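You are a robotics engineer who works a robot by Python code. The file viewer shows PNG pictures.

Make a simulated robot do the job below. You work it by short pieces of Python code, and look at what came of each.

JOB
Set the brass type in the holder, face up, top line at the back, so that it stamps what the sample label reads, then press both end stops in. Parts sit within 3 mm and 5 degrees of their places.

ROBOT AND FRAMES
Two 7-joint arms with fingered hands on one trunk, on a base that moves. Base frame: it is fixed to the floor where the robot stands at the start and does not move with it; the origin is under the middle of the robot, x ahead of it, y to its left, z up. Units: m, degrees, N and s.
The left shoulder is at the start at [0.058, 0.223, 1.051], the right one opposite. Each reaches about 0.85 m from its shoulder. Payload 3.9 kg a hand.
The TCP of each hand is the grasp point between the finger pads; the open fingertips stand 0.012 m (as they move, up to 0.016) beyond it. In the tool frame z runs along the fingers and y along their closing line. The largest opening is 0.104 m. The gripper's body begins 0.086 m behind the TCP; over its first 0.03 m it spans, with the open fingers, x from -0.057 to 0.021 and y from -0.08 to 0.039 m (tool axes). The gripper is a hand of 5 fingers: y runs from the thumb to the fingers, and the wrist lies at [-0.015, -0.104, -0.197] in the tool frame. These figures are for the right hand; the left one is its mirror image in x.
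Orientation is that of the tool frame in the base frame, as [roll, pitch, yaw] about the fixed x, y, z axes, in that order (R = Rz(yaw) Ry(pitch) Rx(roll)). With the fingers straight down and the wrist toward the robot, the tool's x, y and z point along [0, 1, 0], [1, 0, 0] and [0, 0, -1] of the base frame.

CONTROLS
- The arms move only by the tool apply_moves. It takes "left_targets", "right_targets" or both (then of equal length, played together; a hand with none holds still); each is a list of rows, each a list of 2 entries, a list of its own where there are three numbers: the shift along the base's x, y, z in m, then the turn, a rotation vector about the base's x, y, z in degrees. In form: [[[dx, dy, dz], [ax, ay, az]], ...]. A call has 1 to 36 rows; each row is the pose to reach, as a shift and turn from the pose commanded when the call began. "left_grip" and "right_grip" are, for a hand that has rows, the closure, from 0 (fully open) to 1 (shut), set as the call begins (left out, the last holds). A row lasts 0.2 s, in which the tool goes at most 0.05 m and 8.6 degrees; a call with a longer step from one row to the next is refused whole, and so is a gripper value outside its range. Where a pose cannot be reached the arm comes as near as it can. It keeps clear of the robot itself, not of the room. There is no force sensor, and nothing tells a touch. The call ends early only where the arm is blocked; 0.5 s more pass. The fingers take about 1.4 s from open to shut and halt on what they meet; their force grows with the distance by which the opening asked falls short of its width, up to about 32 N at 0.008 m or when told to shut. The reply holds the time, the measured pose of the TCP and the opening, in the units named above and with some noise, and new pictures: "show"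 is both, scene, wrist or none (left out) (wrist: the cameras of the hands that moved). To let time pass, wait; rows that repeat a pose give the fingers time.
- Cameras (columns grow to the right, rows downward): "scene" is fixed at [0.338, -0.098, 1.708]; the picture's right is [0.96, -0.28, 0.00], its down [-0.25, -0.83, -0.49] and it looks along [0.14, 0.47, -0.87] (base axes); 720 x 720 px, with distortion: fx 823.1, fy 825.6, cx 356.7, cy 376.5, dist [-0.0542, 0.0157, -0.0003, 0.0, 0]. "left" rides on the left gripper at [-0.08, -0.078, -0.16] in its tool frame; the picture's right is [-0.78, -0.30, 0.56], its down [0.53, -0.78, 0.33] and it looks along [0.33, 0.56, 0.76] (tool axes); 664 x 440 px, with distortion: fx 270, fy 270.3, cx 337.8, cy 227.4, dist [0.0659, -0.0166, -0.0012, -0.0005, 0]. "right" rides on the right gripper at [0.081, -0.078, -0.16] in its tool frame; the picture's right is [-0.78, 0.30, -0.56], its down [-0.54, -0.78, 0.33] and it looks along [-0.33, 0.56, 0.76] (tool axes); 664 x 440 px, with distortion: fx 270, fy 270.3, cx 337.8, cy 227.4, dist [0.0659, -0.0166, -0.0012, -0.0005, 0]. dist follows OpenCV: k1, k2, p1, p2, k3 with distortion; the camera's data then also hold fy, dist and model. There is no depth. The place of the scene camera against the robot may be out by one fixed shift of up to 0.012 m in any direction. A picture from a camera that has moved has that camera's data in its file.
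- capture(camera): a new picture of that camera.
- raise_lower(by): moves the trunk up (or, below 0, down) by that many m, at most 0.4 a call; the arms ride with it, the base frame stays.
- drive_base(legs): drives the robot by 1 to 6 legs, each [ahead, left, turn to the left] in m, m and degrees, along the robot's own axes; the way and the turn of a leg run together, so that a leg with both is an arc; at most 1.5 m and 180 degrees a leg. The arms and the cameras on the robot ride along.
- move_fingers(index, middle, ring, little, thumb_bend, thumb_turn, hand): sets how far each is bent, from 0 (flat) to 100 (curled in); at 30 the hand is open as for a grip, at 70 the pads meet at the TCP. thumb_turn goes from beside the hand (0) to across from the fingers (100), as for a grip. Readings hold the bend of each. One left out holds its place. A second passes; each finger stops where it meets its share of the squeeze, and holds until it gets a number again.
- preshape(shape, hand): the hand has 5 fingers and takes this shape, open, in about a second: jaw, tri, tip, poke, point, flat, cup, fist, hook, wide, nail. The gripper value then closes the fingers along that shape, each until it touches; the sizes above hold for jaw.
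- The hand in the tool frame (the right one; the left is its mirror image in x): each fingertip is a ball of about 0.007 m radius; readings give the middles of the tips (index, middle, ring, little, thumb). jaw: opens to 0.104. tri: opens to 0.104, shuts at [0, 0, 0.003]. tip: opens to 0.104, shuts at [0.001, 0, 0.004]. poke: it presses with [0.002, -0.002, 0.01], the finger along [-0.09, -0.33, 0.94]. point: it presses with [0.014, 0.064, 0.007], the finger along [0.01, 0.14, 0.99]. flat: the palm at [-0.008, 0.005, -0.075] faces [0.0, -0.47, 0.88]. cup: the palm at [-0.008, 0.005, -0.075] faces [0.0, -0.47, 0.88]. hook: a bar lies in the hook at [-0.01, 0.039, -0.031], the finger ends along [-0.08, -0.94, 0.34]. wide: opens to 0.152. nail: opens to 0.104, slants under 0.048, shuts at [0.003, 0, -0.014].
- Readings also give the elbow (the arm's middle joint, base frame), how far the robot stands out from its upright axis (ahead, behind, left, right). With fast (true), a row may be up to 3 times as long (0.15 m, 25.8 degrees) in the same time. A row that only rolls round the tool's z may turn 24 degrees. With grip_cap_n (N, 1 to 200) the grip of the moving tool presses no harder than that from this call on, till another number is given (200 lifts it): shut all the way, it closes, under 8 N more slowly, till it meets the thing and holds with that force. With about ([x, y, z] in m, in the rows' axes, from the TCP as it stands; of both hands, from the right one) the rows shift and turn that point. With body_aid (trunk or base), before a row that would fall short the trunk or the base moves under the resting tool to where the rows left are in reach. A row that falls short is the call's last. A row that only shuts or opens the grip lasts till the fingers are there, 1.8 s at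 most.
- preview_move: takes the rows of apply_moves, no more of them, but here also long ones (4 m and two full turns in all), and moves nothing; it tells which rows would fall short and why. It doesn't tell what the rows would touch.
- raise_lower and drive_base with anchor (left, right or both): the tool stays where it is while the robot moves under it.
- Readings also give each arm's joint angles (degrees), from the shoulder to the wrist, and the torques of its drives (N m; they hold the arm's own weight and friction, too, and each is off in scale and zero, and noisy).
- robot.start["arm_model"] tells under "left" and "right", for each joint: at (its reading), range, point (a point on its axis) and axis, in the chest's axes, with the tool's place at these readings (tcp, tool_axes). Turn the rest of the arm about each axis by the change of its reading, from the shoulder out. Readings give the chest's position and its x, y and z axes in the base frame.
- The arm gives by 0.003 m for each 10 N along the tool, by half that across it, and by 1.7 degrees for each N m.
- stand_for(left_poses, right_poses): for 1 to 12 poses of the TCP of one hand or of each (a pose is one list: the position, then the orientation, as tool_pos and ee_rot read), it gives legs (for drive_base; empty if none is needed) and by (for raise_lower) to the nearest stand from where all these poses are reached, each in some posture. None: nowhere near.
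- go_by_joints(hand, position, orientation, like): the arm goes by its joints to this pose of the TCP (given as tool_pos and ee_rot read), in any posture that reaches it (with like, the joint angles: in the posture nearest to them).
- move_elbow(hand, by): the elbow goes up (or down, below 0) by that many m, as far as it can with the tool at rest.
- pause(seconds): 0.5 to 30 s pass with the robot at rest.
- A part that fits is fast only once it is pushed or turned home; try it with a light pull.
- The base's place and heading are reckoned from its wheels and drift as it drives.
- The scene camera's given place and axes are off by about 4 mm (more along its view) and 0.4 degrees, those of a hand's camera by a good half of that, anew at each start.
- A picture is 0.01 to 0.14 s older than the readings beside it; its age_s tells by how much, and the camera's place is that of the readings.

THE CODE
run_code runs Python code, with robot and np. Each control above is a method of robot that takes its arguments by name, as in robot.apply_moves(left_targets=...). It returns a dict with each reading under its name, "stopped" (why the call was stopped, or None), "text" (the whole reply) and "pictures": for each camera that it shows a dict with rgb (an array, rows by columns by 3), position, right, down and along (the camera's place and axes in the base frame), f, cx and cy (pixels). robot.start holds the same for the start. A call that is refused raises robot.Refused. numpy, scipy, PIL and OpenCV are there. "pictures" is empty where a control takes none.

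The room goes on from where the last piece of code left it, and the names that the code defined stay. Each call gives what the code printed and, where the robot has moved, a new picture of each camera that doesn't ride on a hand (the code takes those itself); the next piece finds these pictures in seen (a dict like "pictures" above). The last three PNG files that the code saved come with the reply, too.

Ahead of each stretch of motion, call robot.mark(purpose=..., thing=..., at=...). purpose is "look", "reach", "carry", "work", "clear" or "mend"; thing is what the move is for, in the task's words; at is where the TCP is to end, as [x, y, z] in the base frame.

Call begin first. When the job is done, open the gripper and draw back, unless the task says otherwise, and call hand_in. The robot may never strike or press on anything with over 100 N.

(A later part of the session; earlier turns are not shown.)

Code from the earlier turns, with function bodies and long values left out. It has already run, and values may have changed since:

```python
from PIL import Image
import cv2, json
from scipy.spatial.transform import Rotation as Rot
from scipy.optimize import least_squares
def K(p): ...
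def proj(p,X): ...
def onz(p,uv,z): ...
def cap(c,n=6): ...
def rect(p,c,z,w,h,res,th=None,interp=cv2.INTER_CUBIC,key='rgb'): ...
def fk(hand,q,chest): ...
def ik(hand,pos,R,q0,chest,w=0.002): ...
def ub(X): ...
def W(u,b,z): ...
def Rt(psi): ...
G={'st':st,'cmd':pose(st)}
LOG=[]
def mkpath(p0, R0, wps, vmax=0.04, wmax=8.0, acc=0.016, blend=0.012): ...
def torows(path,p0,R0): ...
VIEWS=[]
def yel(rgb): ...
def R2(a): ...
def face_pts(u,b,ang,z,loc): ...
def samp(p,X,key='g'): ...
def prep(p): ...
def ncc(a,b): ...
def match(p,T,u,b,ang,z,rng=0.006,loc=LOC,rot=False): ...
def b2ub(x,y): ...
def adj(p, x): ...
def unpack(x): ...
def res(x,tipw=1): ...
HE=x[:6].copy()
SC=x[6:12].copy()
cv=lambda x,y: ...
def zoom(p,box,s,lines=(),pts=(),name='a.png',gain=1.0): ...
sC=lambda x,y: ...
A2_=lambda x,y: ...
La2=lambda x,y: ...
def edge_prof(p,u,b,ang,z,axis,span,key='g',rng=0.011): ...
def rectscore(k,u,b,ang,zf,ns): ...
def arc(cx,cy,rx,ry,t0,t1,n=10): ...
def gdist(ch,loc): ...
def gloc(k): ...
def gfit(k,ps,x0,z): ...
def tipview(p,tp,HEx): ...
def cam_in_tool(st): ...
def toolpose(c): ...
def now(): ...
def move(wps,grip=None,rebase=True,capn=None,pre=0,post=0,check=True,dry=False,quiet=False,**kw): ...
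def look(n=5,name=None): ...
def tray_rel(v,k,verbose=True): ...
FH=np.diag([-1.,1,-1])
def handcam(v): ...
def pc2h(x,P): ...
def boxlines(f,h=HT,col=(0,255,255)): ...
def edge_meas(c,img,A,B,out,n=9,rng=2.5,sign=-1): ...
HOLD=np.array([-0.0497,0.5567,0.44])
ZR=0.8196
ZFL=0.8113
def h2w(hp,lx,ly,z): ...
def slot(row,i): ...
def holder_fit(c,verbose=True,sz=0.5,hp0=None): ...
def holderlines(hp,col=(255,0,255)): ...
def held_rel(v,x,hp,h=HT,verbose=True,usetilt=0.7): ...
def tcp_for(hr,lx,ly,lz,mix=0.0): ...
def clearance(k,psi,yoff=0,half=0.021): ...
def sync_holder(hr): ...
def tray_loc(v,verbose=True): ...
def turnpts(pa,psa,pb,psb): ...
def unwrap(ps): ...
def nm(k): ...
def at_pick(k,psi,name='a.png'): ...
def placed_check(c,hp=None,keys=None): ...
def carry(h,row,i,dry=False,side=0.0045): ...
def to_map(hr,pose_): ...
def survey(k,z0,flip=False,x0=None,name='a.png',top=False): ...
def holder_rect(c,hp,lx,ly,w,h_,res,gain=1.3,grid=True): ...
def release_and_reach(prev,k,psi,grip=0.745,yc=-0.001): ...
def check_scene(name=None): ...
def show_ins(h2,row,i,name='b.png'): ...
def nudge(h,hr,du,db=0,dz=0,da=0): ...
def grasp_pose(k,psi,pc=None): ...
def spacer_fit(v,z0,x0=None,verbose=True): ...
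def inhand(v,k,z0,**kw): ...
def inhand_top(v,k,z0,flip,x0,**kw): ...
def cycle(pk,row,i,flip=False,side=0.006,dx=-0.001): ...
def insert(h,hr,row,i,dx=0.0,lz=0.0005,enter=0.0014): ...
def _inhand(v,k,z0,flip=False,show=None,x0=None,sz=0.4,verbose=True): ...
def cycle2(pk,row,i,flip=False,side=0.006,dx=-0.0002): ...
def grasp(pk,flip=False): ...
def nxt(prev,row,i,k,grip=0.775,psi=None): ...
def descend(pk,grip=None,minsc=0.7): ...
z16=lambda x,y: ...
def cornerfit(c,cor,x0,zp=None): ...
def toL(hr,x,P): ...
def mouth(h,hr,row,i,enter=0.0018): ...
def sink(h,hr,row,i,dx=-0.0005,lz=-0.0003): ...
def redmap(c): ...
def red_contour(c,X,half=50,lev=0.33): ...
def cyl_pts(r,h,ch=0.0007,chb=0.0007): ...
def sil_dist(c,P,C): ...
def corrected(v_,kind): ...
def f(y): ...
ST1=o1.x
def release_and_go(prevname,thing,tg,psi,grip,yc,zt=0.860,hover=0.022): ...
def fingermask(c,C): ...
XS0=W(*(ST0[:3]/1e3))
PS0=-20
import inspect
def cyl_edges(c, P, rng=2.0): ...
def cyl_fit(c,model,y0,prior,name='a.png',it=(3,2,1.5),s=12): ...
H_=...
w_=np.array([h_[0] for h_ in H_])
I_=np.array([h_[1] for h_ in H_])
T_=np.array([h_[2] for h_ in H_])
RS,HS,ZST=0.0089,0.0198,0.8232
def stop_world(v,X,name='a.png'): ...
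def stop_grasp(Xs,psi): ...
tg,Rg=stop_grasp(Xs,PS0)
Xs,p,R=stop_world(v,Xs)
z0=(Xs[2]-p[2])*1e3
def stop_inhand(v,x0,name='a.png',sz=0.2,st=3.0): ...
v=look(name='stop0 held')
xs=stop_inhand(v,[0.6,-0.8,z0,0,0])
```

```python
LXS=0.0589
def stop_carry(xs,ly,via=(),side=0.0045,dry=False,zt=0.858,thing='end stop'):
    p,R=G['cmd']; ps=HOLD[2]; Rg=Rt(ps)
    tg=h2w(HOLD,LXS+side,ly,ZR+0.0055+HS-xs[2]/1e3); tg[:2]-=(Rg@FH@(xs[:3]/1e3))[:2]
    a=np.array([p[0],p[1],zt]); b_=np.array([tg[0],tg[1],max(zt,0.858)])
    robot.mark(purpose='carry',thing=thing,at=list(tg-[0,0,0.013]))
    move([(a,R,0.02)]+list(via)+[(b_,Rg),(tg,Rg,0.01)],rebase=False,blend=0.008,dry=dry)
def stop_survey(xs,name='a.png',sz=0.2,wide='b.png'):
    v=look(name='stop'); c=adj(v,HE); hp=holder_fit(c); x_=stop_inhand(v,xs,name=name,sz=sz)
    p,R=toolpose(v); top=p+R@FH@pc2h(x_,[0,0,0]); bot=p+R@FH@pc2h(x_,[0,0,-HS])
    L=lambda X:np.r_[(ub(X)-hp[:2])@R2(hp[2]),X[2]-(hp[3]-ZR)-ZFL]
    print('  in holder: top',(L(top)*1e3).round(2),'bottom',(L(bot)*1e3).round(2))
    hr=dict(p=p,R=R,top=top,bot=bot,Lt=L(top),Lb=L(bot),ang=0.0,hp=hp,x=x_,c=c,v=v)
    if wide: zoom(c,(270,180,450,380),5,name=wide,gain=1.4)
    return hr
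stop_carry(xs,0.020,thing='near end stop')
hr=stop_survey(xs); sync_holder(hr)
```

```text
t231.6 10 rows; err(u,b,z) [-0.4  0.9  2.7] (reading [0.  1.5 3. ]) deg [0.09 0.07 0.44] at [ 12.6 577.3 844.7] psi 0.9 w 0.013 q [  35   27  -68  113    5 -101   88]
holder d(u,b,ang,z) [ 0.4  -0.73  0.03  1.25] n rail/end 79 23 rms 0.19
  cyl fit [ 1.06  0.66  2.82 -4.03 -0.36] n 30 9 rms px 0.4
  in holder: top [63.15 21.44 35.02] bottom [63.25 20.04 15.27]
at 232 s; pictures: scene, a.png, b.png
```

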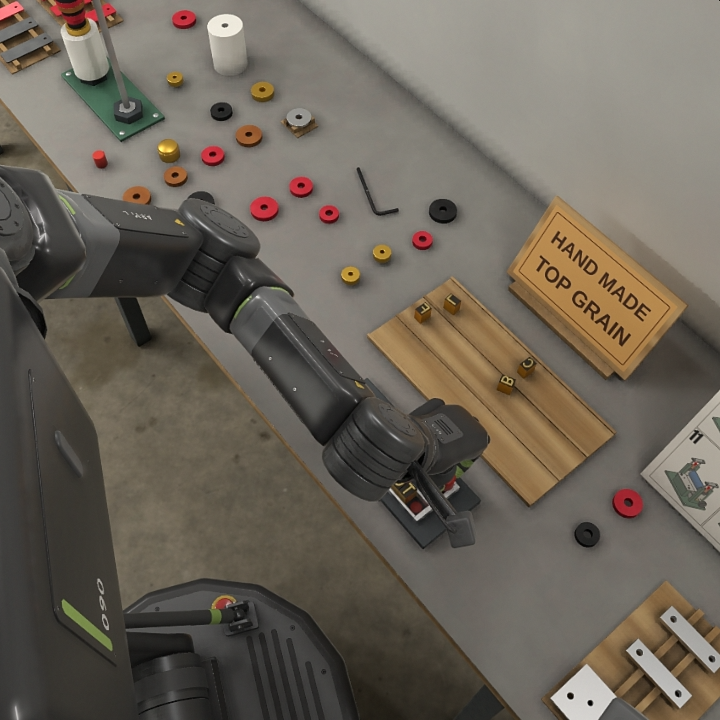

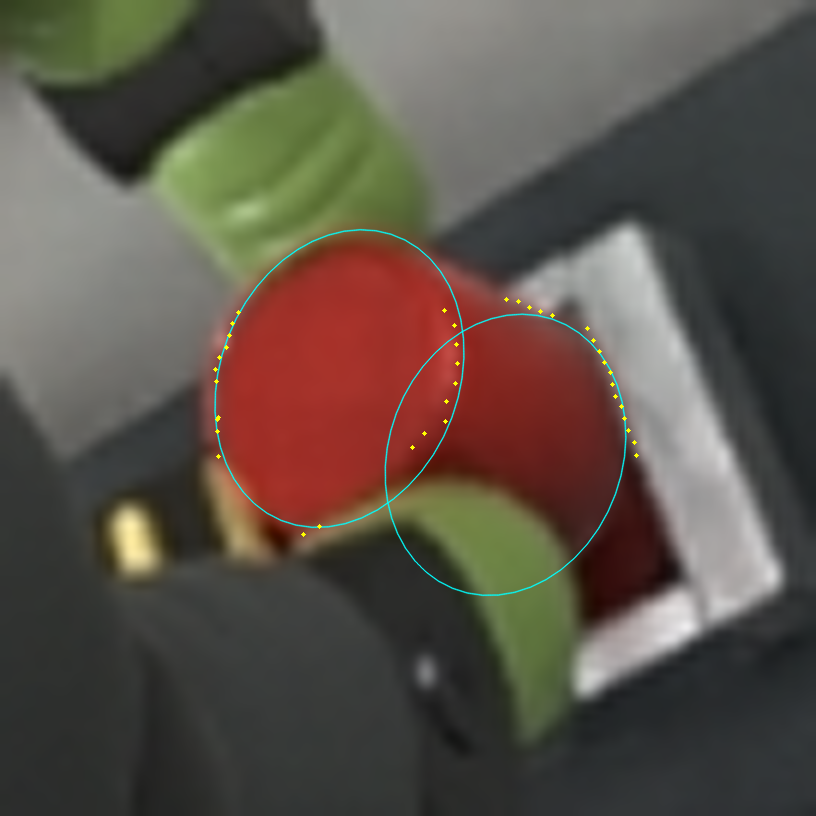

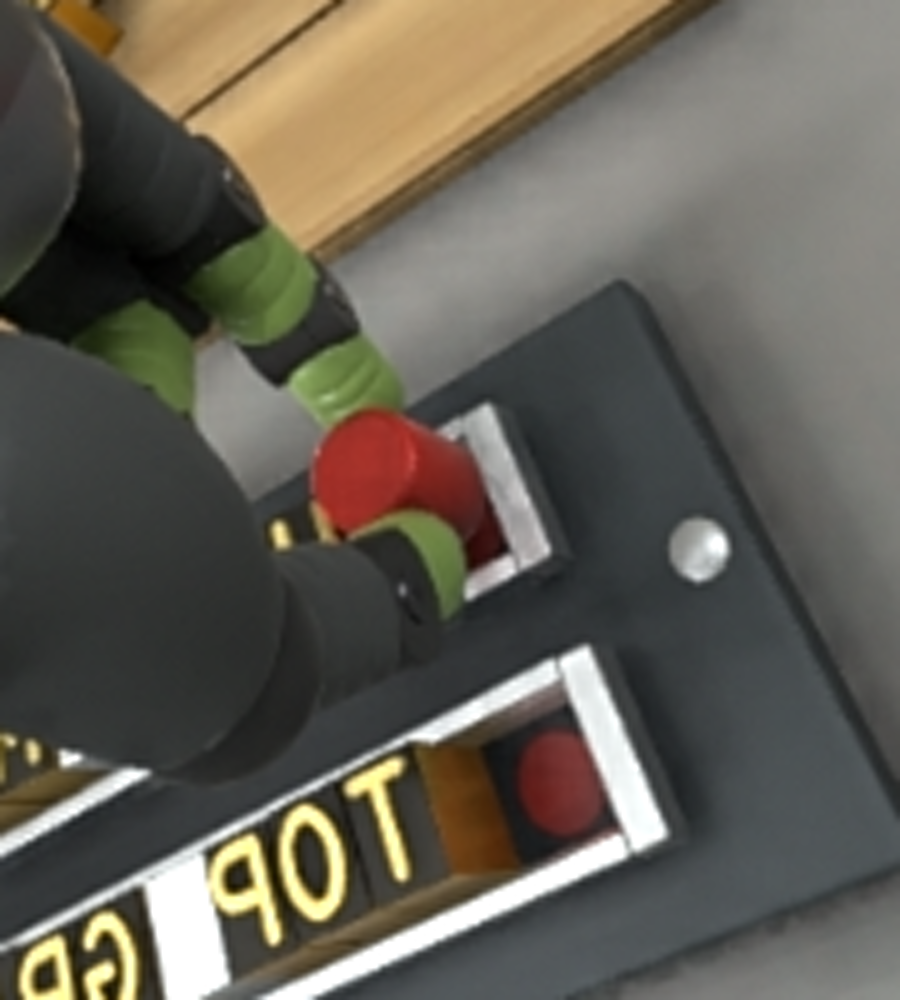

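```python
vo=[q for q in VIEWS if q.get('name')=='stop0 open'][-1]; vh=[q for q in VIEWS if q.get('name')=='stop0 held'][-1]
xo=stop_inhand(vo,[0.8,0.3,2.8,0,0],name=None,st=10); po,Ro=toolpose(vo); up_=FH@Ro.T@[0,0,1]; print('true up in hand frame',up_.round(4),'fit up',Rot.from_rotvec(xo[3:6],degrees=True).apply([0,0,1]).round(4))
xh=stop_inhand(vh,[0.8,0.3,2.8,0,0],name=None,st=10)
c=hr['c']; hp=hr['hp']; res_=0.00005
def floor_rect(c,hp,lx,ly,z,w_=0.034,res_=0.00005,gain=1.8):
    im=np.clip(rect(c,h2w(hp,lx,ly,0),z+hp[3]-ZR,w_,w_,res_,th=np.radians(22.6+hp[2]),key='rgbf')*gain,0,255).astype(np.uint8); n=im.shape[0]
    cv2.circle(im,(n//2,n//2),int(0.009/res_),(0,255,255),1,cv2.LINE_AA); cv2.circle(im,(n//2,n//2),3,(0,255,255),-1)
    for k_ in range(-15,16,5): cv2.line(im,(n//2+int(k_/1e3/res_),0),(n//2+int(k_/1e3/res_),15),(255,255,0),1); cv2.line(im,(0,n//2+int(k_/1e3/res_)),(15,n//2+int(k_/1e3/res_)),(255,255,0),1)
    return im
Image.fromarray(np.hstack([floor_rect(c,hp,LXS,-0.020,ZFL),floor_rect(c,hp,LXS,-0.020,ZR)])).save('a.png')
```

```text
cyl fit [0.87 0.19 2.79 0.97 0.73] n 70 14 rms px 0.48
true up in hand frame [ 0.0062 -0.003   1.    ] fit up [ 0.0128 -0.0169  0.9998]
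  cyl fit [ 0.52  0.68  2.83 -2.79  0.4 ] n 54 9 rms px 0.4
at 232 s; pictures: a.png
```

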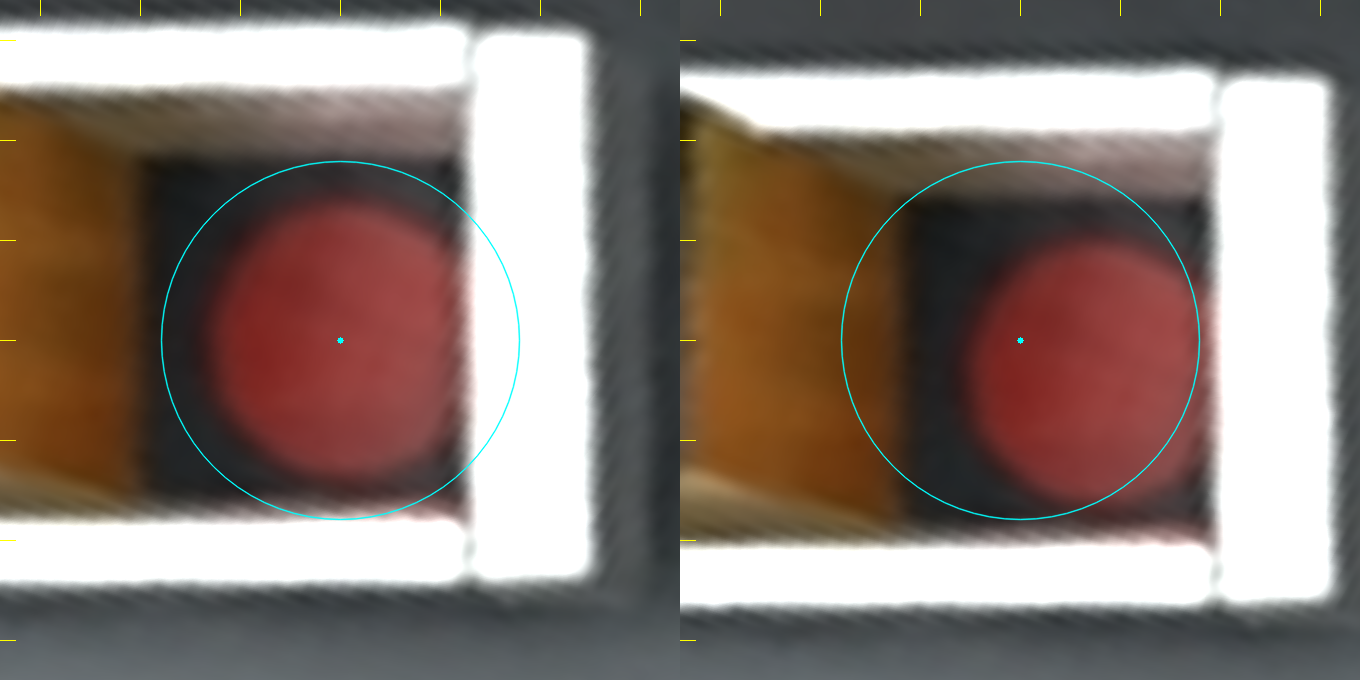

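```python
def stop_tcp(hr,lx,ly,lz,mix=0.0,up=0.8):
    hp=hr['hp']; a=hr['top']-hr['bot']; a/=np.linalg.norm(a); dR=Rot.from_rotvec(np.cross(a,[0,0,1])*up).as_matrix()
    bot=dR@(hr['bot']-hr['p']); top=dR@(hr['top']-hr['p']); ref=bot.copy(); ref[:2]+=mix*(top-bot)[:2]
    return to_map(hr,(h2w(hp,lx,ly,ZFL+hp[3]-ZR+lz)-ref,dR@hr['R']))
pm,Rm=stop_tcp(hr,0.0594,0.020,0.0110)
print((np.r_[ub(pm-G['cmd'][0]),(pm-G['cmd'][0])[2]]*1e3).round(2),Rot.from_matrix(Rm@G['cmd'][1].T).as_rotvec(degrees=True).round(2))
move([(pm,Rm,0.003)],rebase=False)
hr=stop_survey(hr['x'])
```

```text
[-3.78 -1.03 -4.25] [ 1.48 -2.9   0.  ]
t233.3 6 rows; err(u,b,z) [-0.9  1.5 -2.8] (reading [-0.5 -0.3 -0.2]) deg [ 0.07  0.02 -0.18] at [  7.6 578.4 836.4] psi 0.7 w 0.013 q [  34   27  -70  114    0 -101   90]
holder d(u,b,ang,z) [-0.12  1.12 -0.   -0.82] n rail/end 83 21 rms 0.25
  cyl fit [ 1.68  0.83  2.88 -6.03 -4.76] n 21 9 rms px 0.72
  in holder: top [59.23 20.82 28.86] bottom [60.74 19.85  9.14]
at 233 s; pictures: scene, a.png, b.png
```

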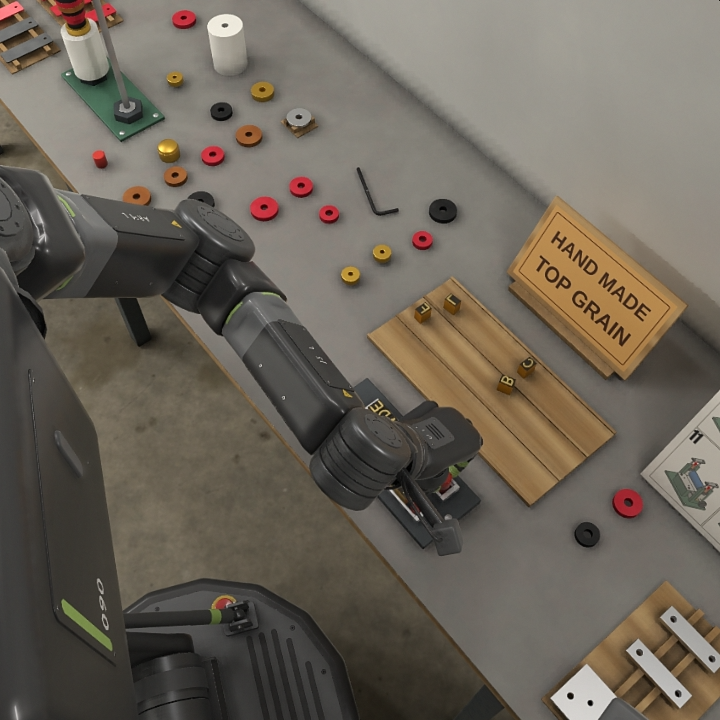

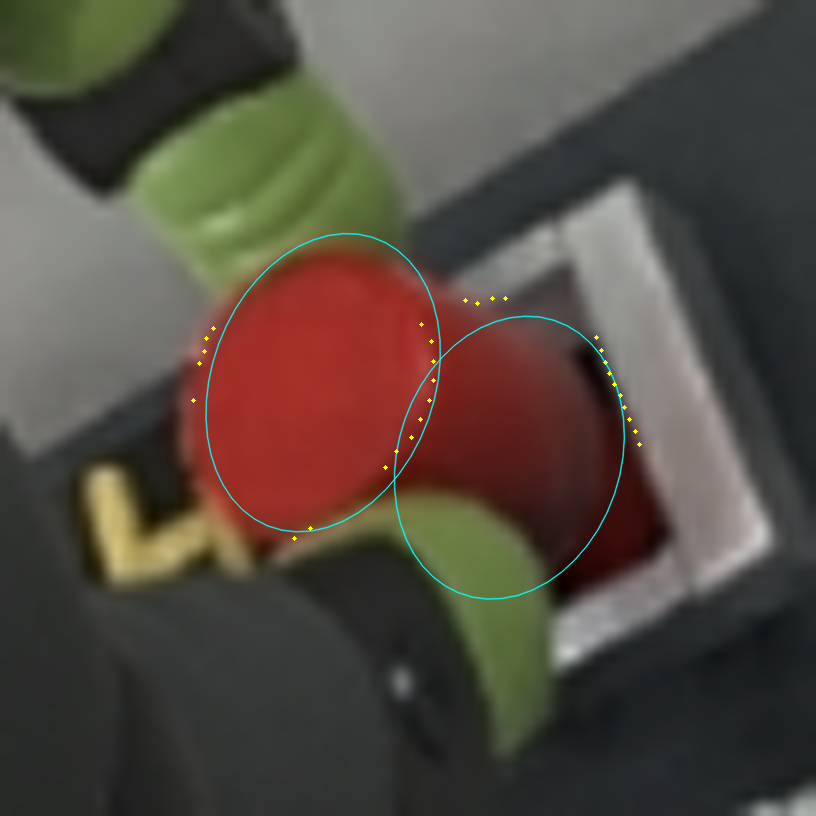

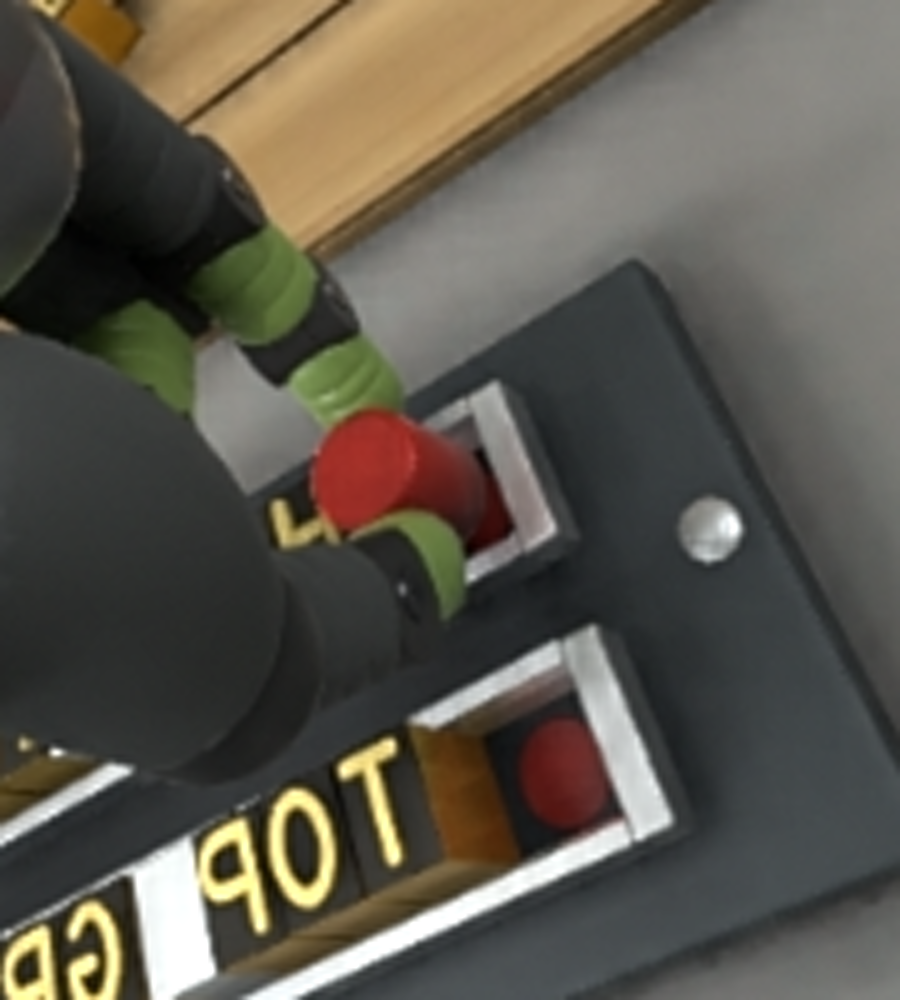

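```python
def stop_rel(v,x_,hp=None,name='a.png'):
    c=adj(v,HE); hp=holder_fit(c) if hp is None else hp
    p,R=toolpose(v); top=p+R@FH@pc2h(x_,[0,0,0]); bot=p+R@FH@pc2h(x_,[0,0,-HS])
    L=lambda X:np.r_[(ub(X)-hp[:2])@R2(hp[2]),X[2]-(hp[3]-ZR)-ZFL]
    print('  in holder: top',(L(top)*1e3).round(2),'bottom',(L(bot)*1e3).round(2),'tcp z',round((p[2]-(hp[3]-ZR))*1e3,1))
    ch=handcam(v); P=pc2h(x_,cyl_pts(RS,HS)); uv=proj(ch,P).mean(0).astype(int); box=(uv[0]-34,uv[1]-34,uv[0]+34,uv[1]+34)
    a=zoom(ch,box,11,lines=[(np.vstack([P[48*i:48*i+48],P[48*i]]),(0,255,255)) for i in (1,2)],name=None,gain=1.6); b_=zoom(ch,box,11,name=None,gain=1.6)
    Image.fromarray(np.hstack([a,b_])).save(name)
    return dict(p=p,R=R,top=top,bot=bot,Lt=L(top),Lb=L(bot),ang=0.0,hp=hp,x=np.array(x_),c=c,v=v)
hr=stop_rel(hr['v'],xs,hr['hp'])
```

```text
in holder: top [58.05 20.78 28.8 ] bottom [57.82 20.81  9.  ] tcp z 837.2
at 233 s; pictures: a.png
```

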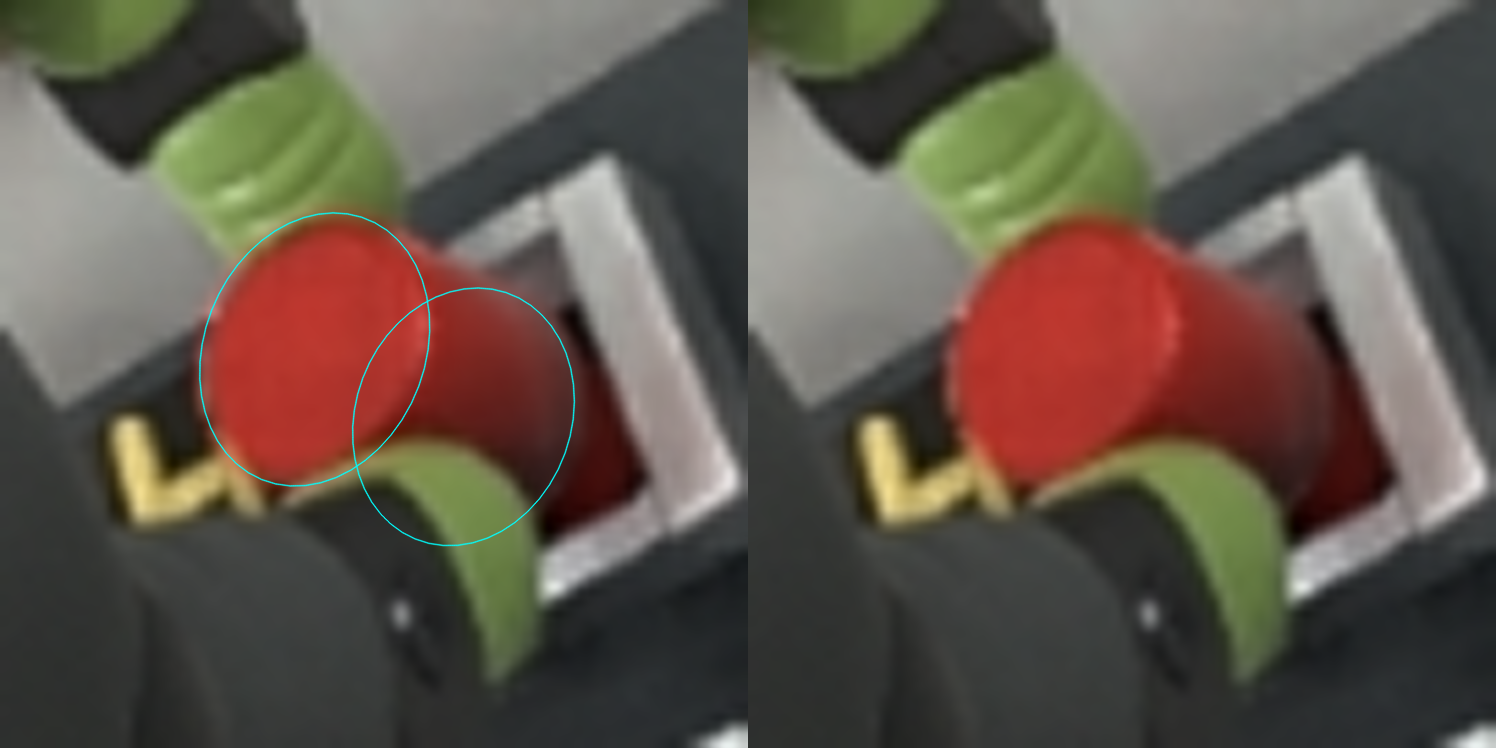

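```python
sync_holder(hr)
move([(*stop_tcp(hr,0.0585,0.020,0.0075,up=0),0.002),(*stop_tcp(hr,0.0586,0.020,0.0002,up=0),0.003)],rebase=False,blend=0.001,check=False)
v=look(name='stop0 in'); hr=stop_rel(v,xs); zoom(hr['c'],(270,180,450,380),5,name='b.png',gain=1.4);
```

```text
t234.6 4 rows; err(u,b,z) [ 0.5 -0.6  1.2] (reading [ 1.3 -1.2  1.2]) deg [-0.1  -0.15 -0.02] at [  9.  575.9 829.7] psi 0.6 w 0.0129 q [  33   27  -70  112   -1 -100   90]
holder d(u,b,ang,z) [-0.07  0.07 -0.03  0.12] n rail/end 78 13 rms 0.28
  in holder: top [59.41 19.33 21.1 ] bottom [59.22 19.4   1.3 ] tcp z 829.6
at 235 s; pictures: scene, a.png, b.png
```

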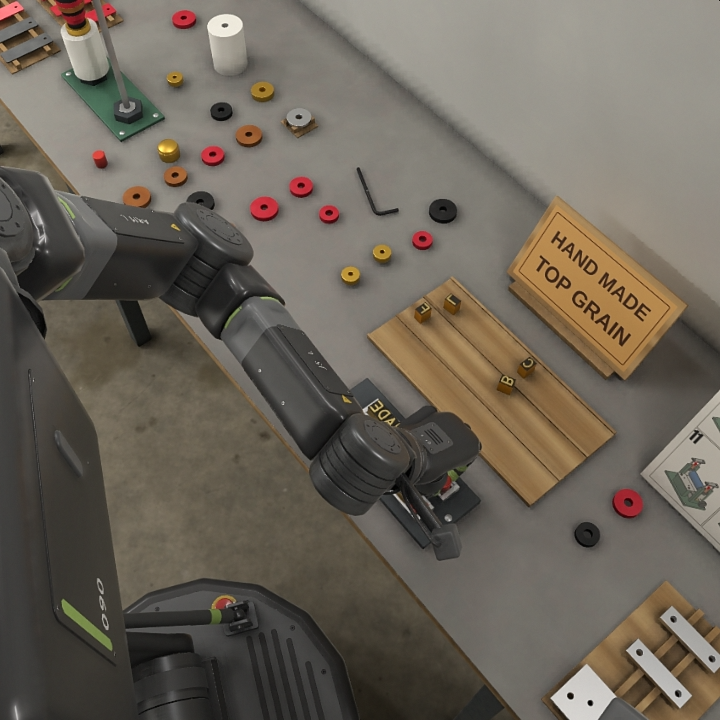

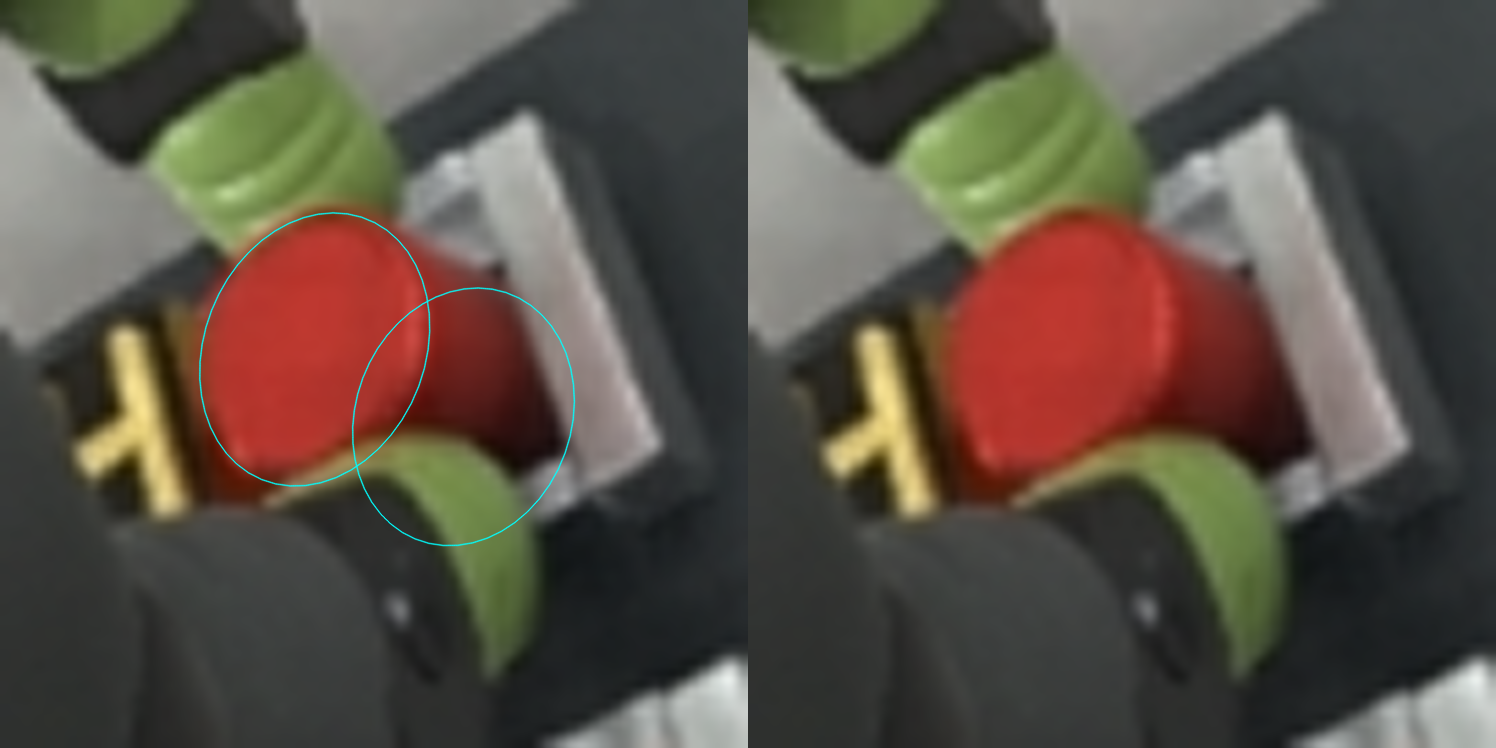

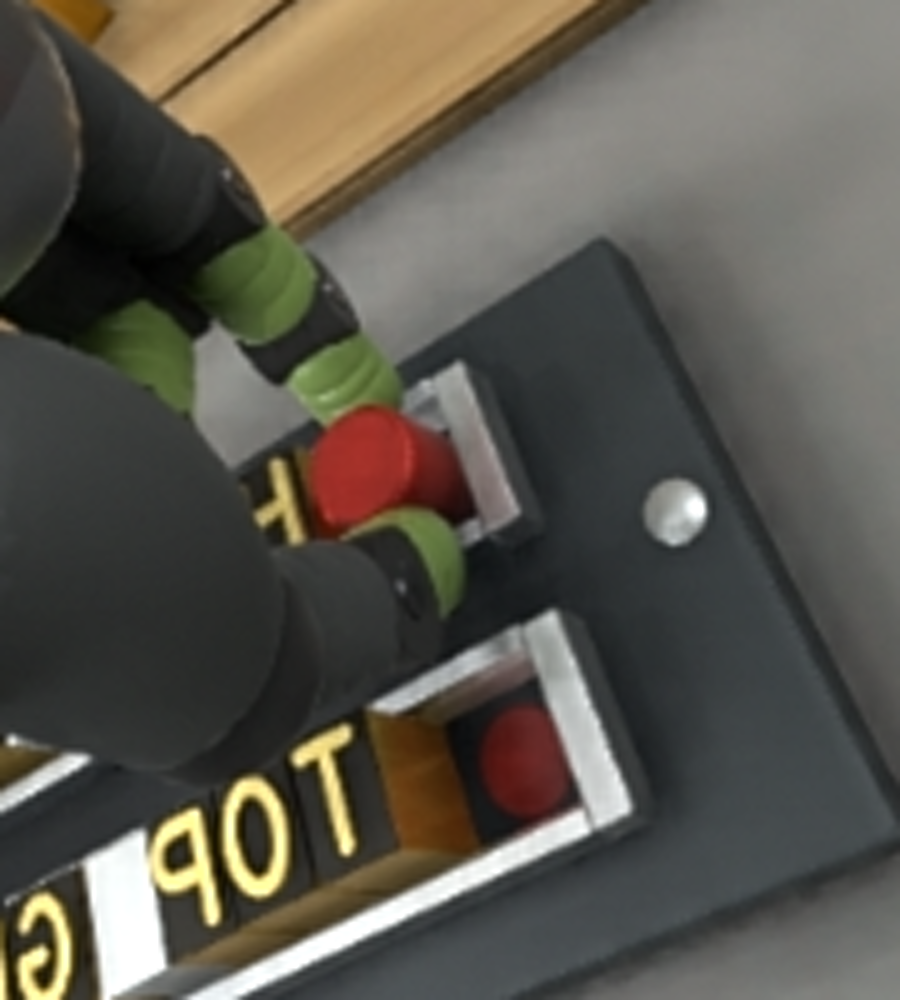

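```python
c=adj(prep(cap('scene',6)),SC)
zoom(c,(20,0,260,240),4,name='a.png',gain=1.2)
for n_,uv,z in [('rod base',(128,107),0.822),('white post base',(92,80),0.815),('plate corner',(121,139),0.808),('plate corner2',(164,117),0.808),('plate corner3',(62,73),0.808),('knob',(168,150),0.815),('disc',(137,197),0.812),('disc2',(175,176),0.812),('stop',(99,155),0.823),('sharpener',(300,335),0.81)]:
    X=onz(c,np.array(uv,float),z); print(n_,(ub(X)*1e3).round(0))
Xr=onz(c,np.array((128,107.)),0.822); print([ (z,proj(c,np.r_[Xr[:2],z]).round()) for z in (0.9,1.0,1.05,1.1)])
Image.fromarray(rect(c,W(-0.62,0.58,0),0.812,0.5,0.3,0.0005)).save('b.png')
y=cyl_fit(c,lambda y:W(y[0]/1e3,y[1]/1e3,ZST)+cyl_pts(RS,HS),ST1[:2],lambda y:np.zeros(0),name='c.png',it=(1.5,1.2))
print(G['st']['text'][:1500])
```

```text
rod base [-750.  608.]
white post base [-846.  597.]
plate corner [-712.  570.]
plate corner2 [-711.  646.]
plate corner3 [-900.  570.]
knob [-641.  611.]
disc [-593.  528.]
disc2 [-593.  592.]
stop [-688.  523.]
sharpener [-261.  573.]
[(0.9, array([116.,  66.])), (1.0, array([98.,  5.])), (1.05, array([ 89., -28.])), (1.1, array([ 78., -64.]))]
  cyl fit [-690.18  522.45] n 53 10 rms px 0.19
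time_s: 234.6
left_tool_pos: [0.5349, 0.2121, 0.8297]
left_ee_rot: [176.7, -0.3, 113.2]
left_width: 0.0129
left_shape: tip
left_bend: [64.0, 100.0, 100.0, 100.0, 65.0, 100.0]
left_fingertips: [[-0.0009, 0.0144, 0.0039], [0.0086, -0.0024, -0.0589], [0.0257, -0.0042, -0.0659], [0.0366, -0.005, -0.0719], [-0.0002, -0.0139, 0.0027]]
left_joint angles: [33.1, 27.1, -70.4, 112.5, -0.6, -99.6, 90.1]
left_joint torques: [11.16, -0.02, 4.05, 3.2, -0.19, 0.09, 0.04]
left_elbow: [0.325, 0.4662, 0.9988]
right_tool_pos: [0.5528, -0.1885, 1.1408]
right_ee_rot: [-179.8, 0.1, 89.8]
right_width: 0.1036
right_shape: jaw
right_bend: [30.0, 30.0, 30.0, 30.0, 30.0, 97.0]
right_fingertips: [[0.0062, 0.0578, 0.0033], [-0.0103, 0.0592, 0.0038], [-0.0282, 0.0593, 0.0002], [-0.0434, 0.0574, -0.0187], [0.0003, -0.0589, 0.0021]]
right_joint angles: [77.9, 72.7, -56.7, 126.4, -109.1, 86.4, -130.0]
right_joint torques: [7.41, 2.13, 4.1, 0.06, -0.31, -0.53, 0.09]
right_elbow: [0.2628, -0.4227, 1.2357]
left joints allow a turn about the tool's z of: [270.0, -50.0]
trunk travel left (down, up): [-0.362, 0.029]
robot x, y, heading: [0.1419, 0.1118, -0.1]
stands out: [0.487, 0.324, 0.425, 0.605]
chest position: [0.1142, 0.11, 1.2478]
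chest axes: [[1.0, -0.0033, -0.0052], [0.0033, 1.0, 0.0004], [0.0052, -0.0004, 1.0]]
at 235 s; pictures: a.png, b.png, c.png
```

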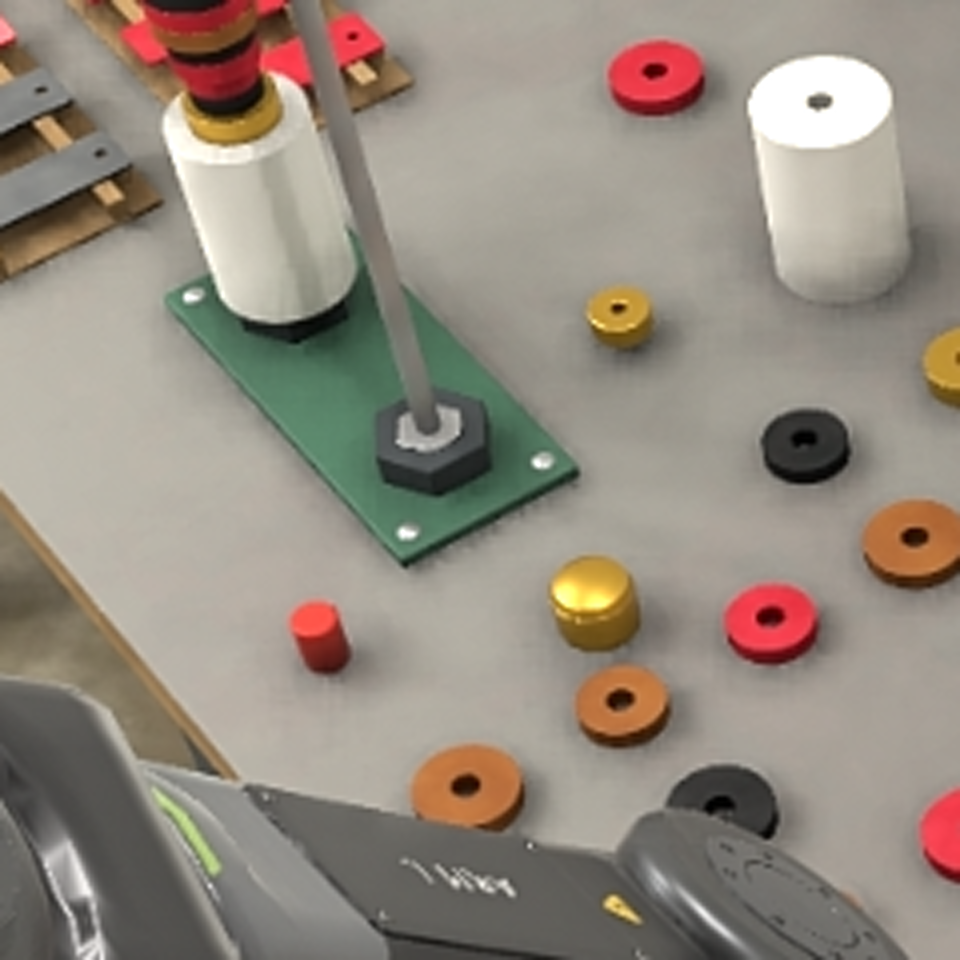

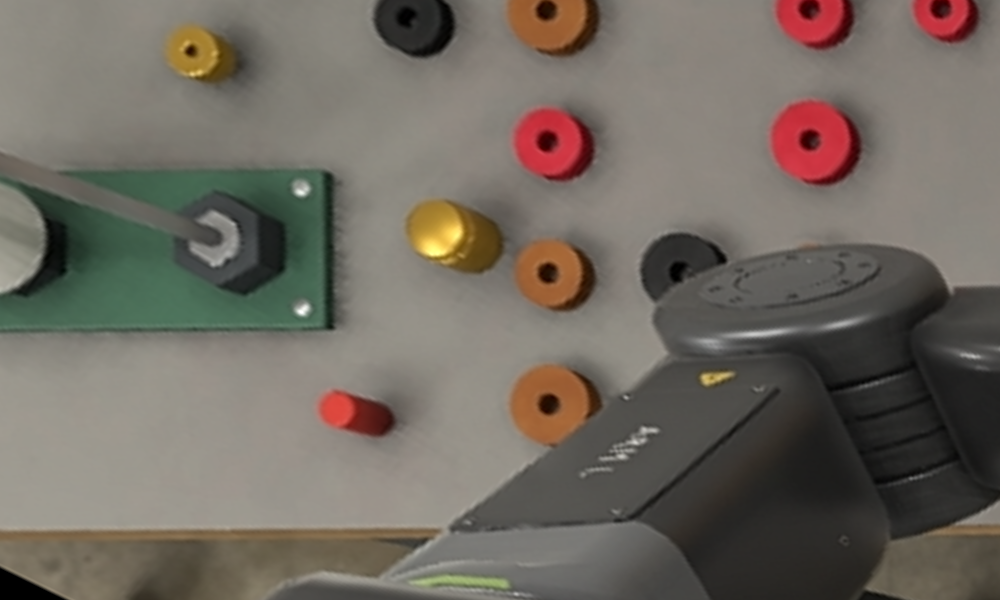

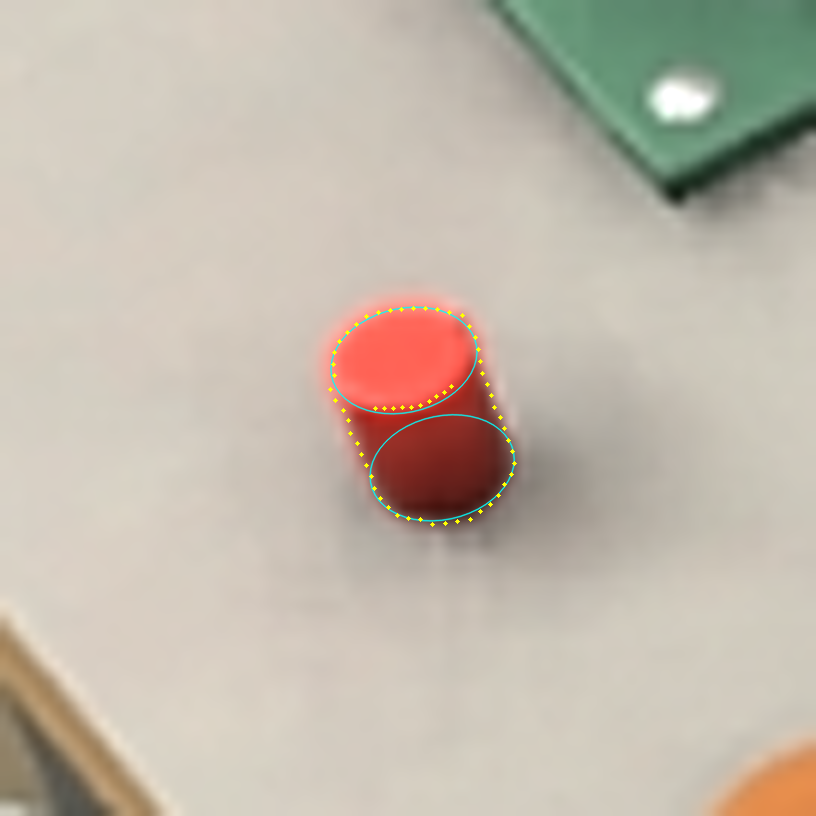

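```python
XS1=W(-0.6902,0.5225,ZST); print(XS1)
sync_holder(hr); p,R=G['cmd']
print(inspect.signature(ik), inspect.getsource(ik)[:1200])
for ps in (20,35,50):
    tg,Rg=stop_grasp(XS1,ps)
    a=np.array([p[0],p[1],0.868]); b_=np.r_[tg[:2],0.868]
    move([(p+[0,0,0.003],R,0.006),(a,R,0.02),(b_,Rg),(tg+[0,0,0.025],Rg,0.015),(tg,Rg)],rebase=False,blend=0.008,dry=True)
print({k:(v_['range']) for k,v_ in (robot.start['arm_model']['left'].items() if isinstance(robot.start['arm_model']['left'],dict) else []) if isinstance(v_,dict) and 'range' in v_} or str(robot.start['arm_model']['left'])[:1500])
```

```text
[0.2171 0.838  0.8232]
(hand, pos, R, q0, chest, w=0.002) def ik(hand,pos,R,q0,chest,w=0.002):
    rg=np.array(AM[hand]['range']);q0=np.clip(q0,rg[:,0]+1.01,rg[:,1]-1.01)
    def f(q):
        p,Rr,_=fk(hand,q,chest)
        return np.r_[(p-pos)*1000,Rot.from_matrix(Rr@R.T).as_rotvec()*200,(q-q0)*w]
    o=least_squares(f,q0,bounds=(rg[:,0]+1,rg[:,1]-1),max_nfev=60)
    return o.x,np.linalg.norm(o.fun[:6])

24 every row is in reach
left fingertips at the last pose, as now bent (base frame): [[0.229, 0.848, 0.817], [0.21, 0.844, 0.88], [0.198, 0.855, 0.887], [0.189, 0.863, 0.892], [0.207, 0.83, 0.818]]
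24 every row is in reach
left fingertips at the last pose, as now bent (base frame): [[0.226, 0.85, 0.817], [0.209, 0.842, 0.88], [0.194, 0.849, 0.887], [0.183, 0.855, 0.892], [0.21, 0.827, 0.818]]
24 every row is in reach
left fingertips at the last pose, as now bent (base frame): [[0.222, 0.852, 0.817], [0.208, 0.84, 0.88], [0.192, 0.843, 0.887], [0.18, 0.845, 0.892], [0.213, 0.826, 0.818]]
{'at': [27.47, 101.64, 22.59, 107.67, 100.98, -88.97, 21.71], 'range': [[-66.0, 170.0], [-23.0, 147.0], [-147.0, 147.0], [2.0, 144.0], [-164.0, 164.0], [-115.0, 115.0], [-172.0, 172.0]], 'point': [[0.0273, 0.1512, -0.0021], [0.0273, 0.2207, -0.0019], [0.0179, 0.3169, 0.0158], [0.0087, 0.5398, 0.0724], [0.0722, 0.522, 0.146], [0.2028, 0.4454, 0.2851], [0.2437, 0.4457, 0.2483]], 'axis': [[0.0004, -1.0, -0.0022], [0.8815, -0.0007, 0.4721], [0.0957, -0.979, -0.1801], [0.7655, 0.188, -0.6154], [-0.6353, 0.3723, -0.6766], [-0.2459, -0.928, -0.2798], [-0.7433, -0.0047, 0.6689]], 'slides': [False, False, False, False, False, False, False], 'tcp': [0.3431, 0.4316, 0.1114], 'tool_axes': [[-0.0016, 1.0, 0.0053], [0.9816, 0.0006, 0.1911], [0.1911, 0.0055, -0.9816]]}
at 235 s; pictures: scene
```

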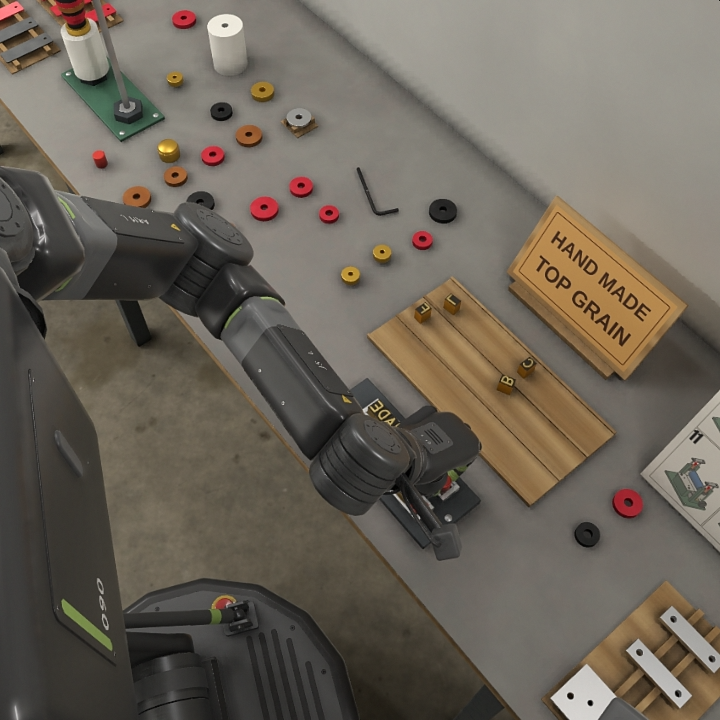

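```python
st=G['st']; chest=(np.array(st['chest position']),np.array(st['chest axes']).T)
for ps in (20,40):
    q=np.array(st['left_joint angles']); tg,Rg=stop_grasp(XS1,ps)
    a=np.array([p[0],p[1],0.868]); b_=np.r_[tg[:2],0.868]
    path=mkpath(p,R,[(a,R,0.02),(b_,Rg),(tg,Rg,0.015)])
    for i,(pp,RR) in enumerate(path):
        q,e=ik('left',pp,RR,q,chest,w=0.02)
        if i%4==3 or i==len(path)-1:
            _,_,J=fk('left',q,chest); J=np.array(J); print(ps,i,q.round(),round(e,2),'elbow',(np.r_[ub(J[3]),J[3][2]]*1e3).round(),'wrist',(np.r_[ub(J[5]),J[5][2]]*1e3).round())
```

```text
20 3 [  32.   37.  -66.  124.    5. -103.   89.] 0.0 elbow [-359.  470. 1021.] wrist [ -59.  456. 1059.]
20 7 [ 20.  68. -62. 137.   8. -86. 100.] 0.0 elbow [-505.  423. 1121.] wrist [-209.  446. 1061.]
20 11 [ 11. 100. -70. 135.  -1. -55. 122.] 0.0 elbow [-553.  379. 1288.] wrist [-359.  437. 1062.]
20 15 [ 18. 113. -91. 118. -25. -30. 148.] 0.01 elbow [-551.  341. 1351.] wrist [-510.  428. 1064.]
20 19 [  61.  118. -120.   91.  -52.   -0.  163.] 0.02 elbow [-574.  251. 1303.] wrist [-654.  421. 1065.]
20 23 [  82.  117. -136.   82.  -54.    3.  158.] 0.0 elbow [-579.  244. 1249.] wrist [-669.  420. 1019.]
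40 3 [  32.   36.  -66.  123.    4. -104.   90.] 0.0 elbow [-356.  469. 1018.] wrist [ -56.  456. 1059.]
40 7 [ 19.  65. -60. 137.   8. -93. 103.] 0.0 elbow [-496.  424. 1106.] wrist [-197.  446. 1061.]
40 11 [  9.  97. -66. 136.   6. -65. 126.] 0.0 elbow [-552.  385. 1271.] wrist [-339.  440. 1062.]
40 15 [ 10. 112. -82. 121.  -7. -39. 147.] 0.0 elbow [-546.  359. 1350.] wrist [-482.  435. 1064.]
40 19 [  23.  113. -100.   97.  -20.  -17.  164.] 0.01 elbow [-556.  332. 1343.] wrist [-621.  433. 1065.]
40 23 [  31.  105. -109.   88.  -26.  -18.  171.] 0.0 elbow [-564.  343. 1299.] wrist [-635.  433. 1019.]
at 235 s; pictures: none, as the robot has not moved
```

```python
PS1=45; tg,Rg=stop_grasp(XS1,PS1); p,R=G['cmd']
robot.mark(purpose='clear',thing='near end stop',at=[p[0],p[1],0.868])
move([],grip=0.765,pre=1,rebase=False,check=False)
robot.mark(purpose='reach',thing='far end stop',at=list(tg))
a=np.array([p[0],p[1],0.868]); b_=np.r_[tg[:2],0.868]
move([(p+[0,0,0.003],R,0.006),(a,R,0.02),(b_,Rg),(tg+[0,0,0.026],Rg,0.015)],rebase=False,blend=0.008)
v=look(name='stop1 hover'); Xs,p,R=stop_world(v,XS1)
Image.fromarray(cv2.resize(v['rgb'],None,fx=2,fy=2,interpolation=cv2.INTER_CUBIC)).save('l.png')
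c=adj(prep(cap('scene',6)),SC); zoom(c,(330,380,500,550),6,name='s.png',gain=1.3);
```

```text
t236.2 1 rows; err(u,b,z) [ 1.2 -1.7 -0.6] (reading [ 0.6  0.5 -1.4]) deg [ 0.08  0.08 -0.06] at [ 10.2 574.1 829. ] psi 0.6 w 0.0231 q [  33   27  -70  112   -1 -100   90]
t241.9 23 rows; err(u,b,z) [-1.1 -0.5 -1.1] (reading [ 0.3 -0.1 -1.3]) deg [ 0.2  -0.22  0.03] at [-692.1  522.3  846.3] psi 45.0 w 0.023 q [  40  111 -112   94   -7  -19  152]
  cyl fit [-692.66  523.36    0.15] n 72 12 rms px 0.24
  stop top in hand frame [  0.32   0.99 -22.98]
at 242 s; pictures: scene, a.png, l.png, s.png
```

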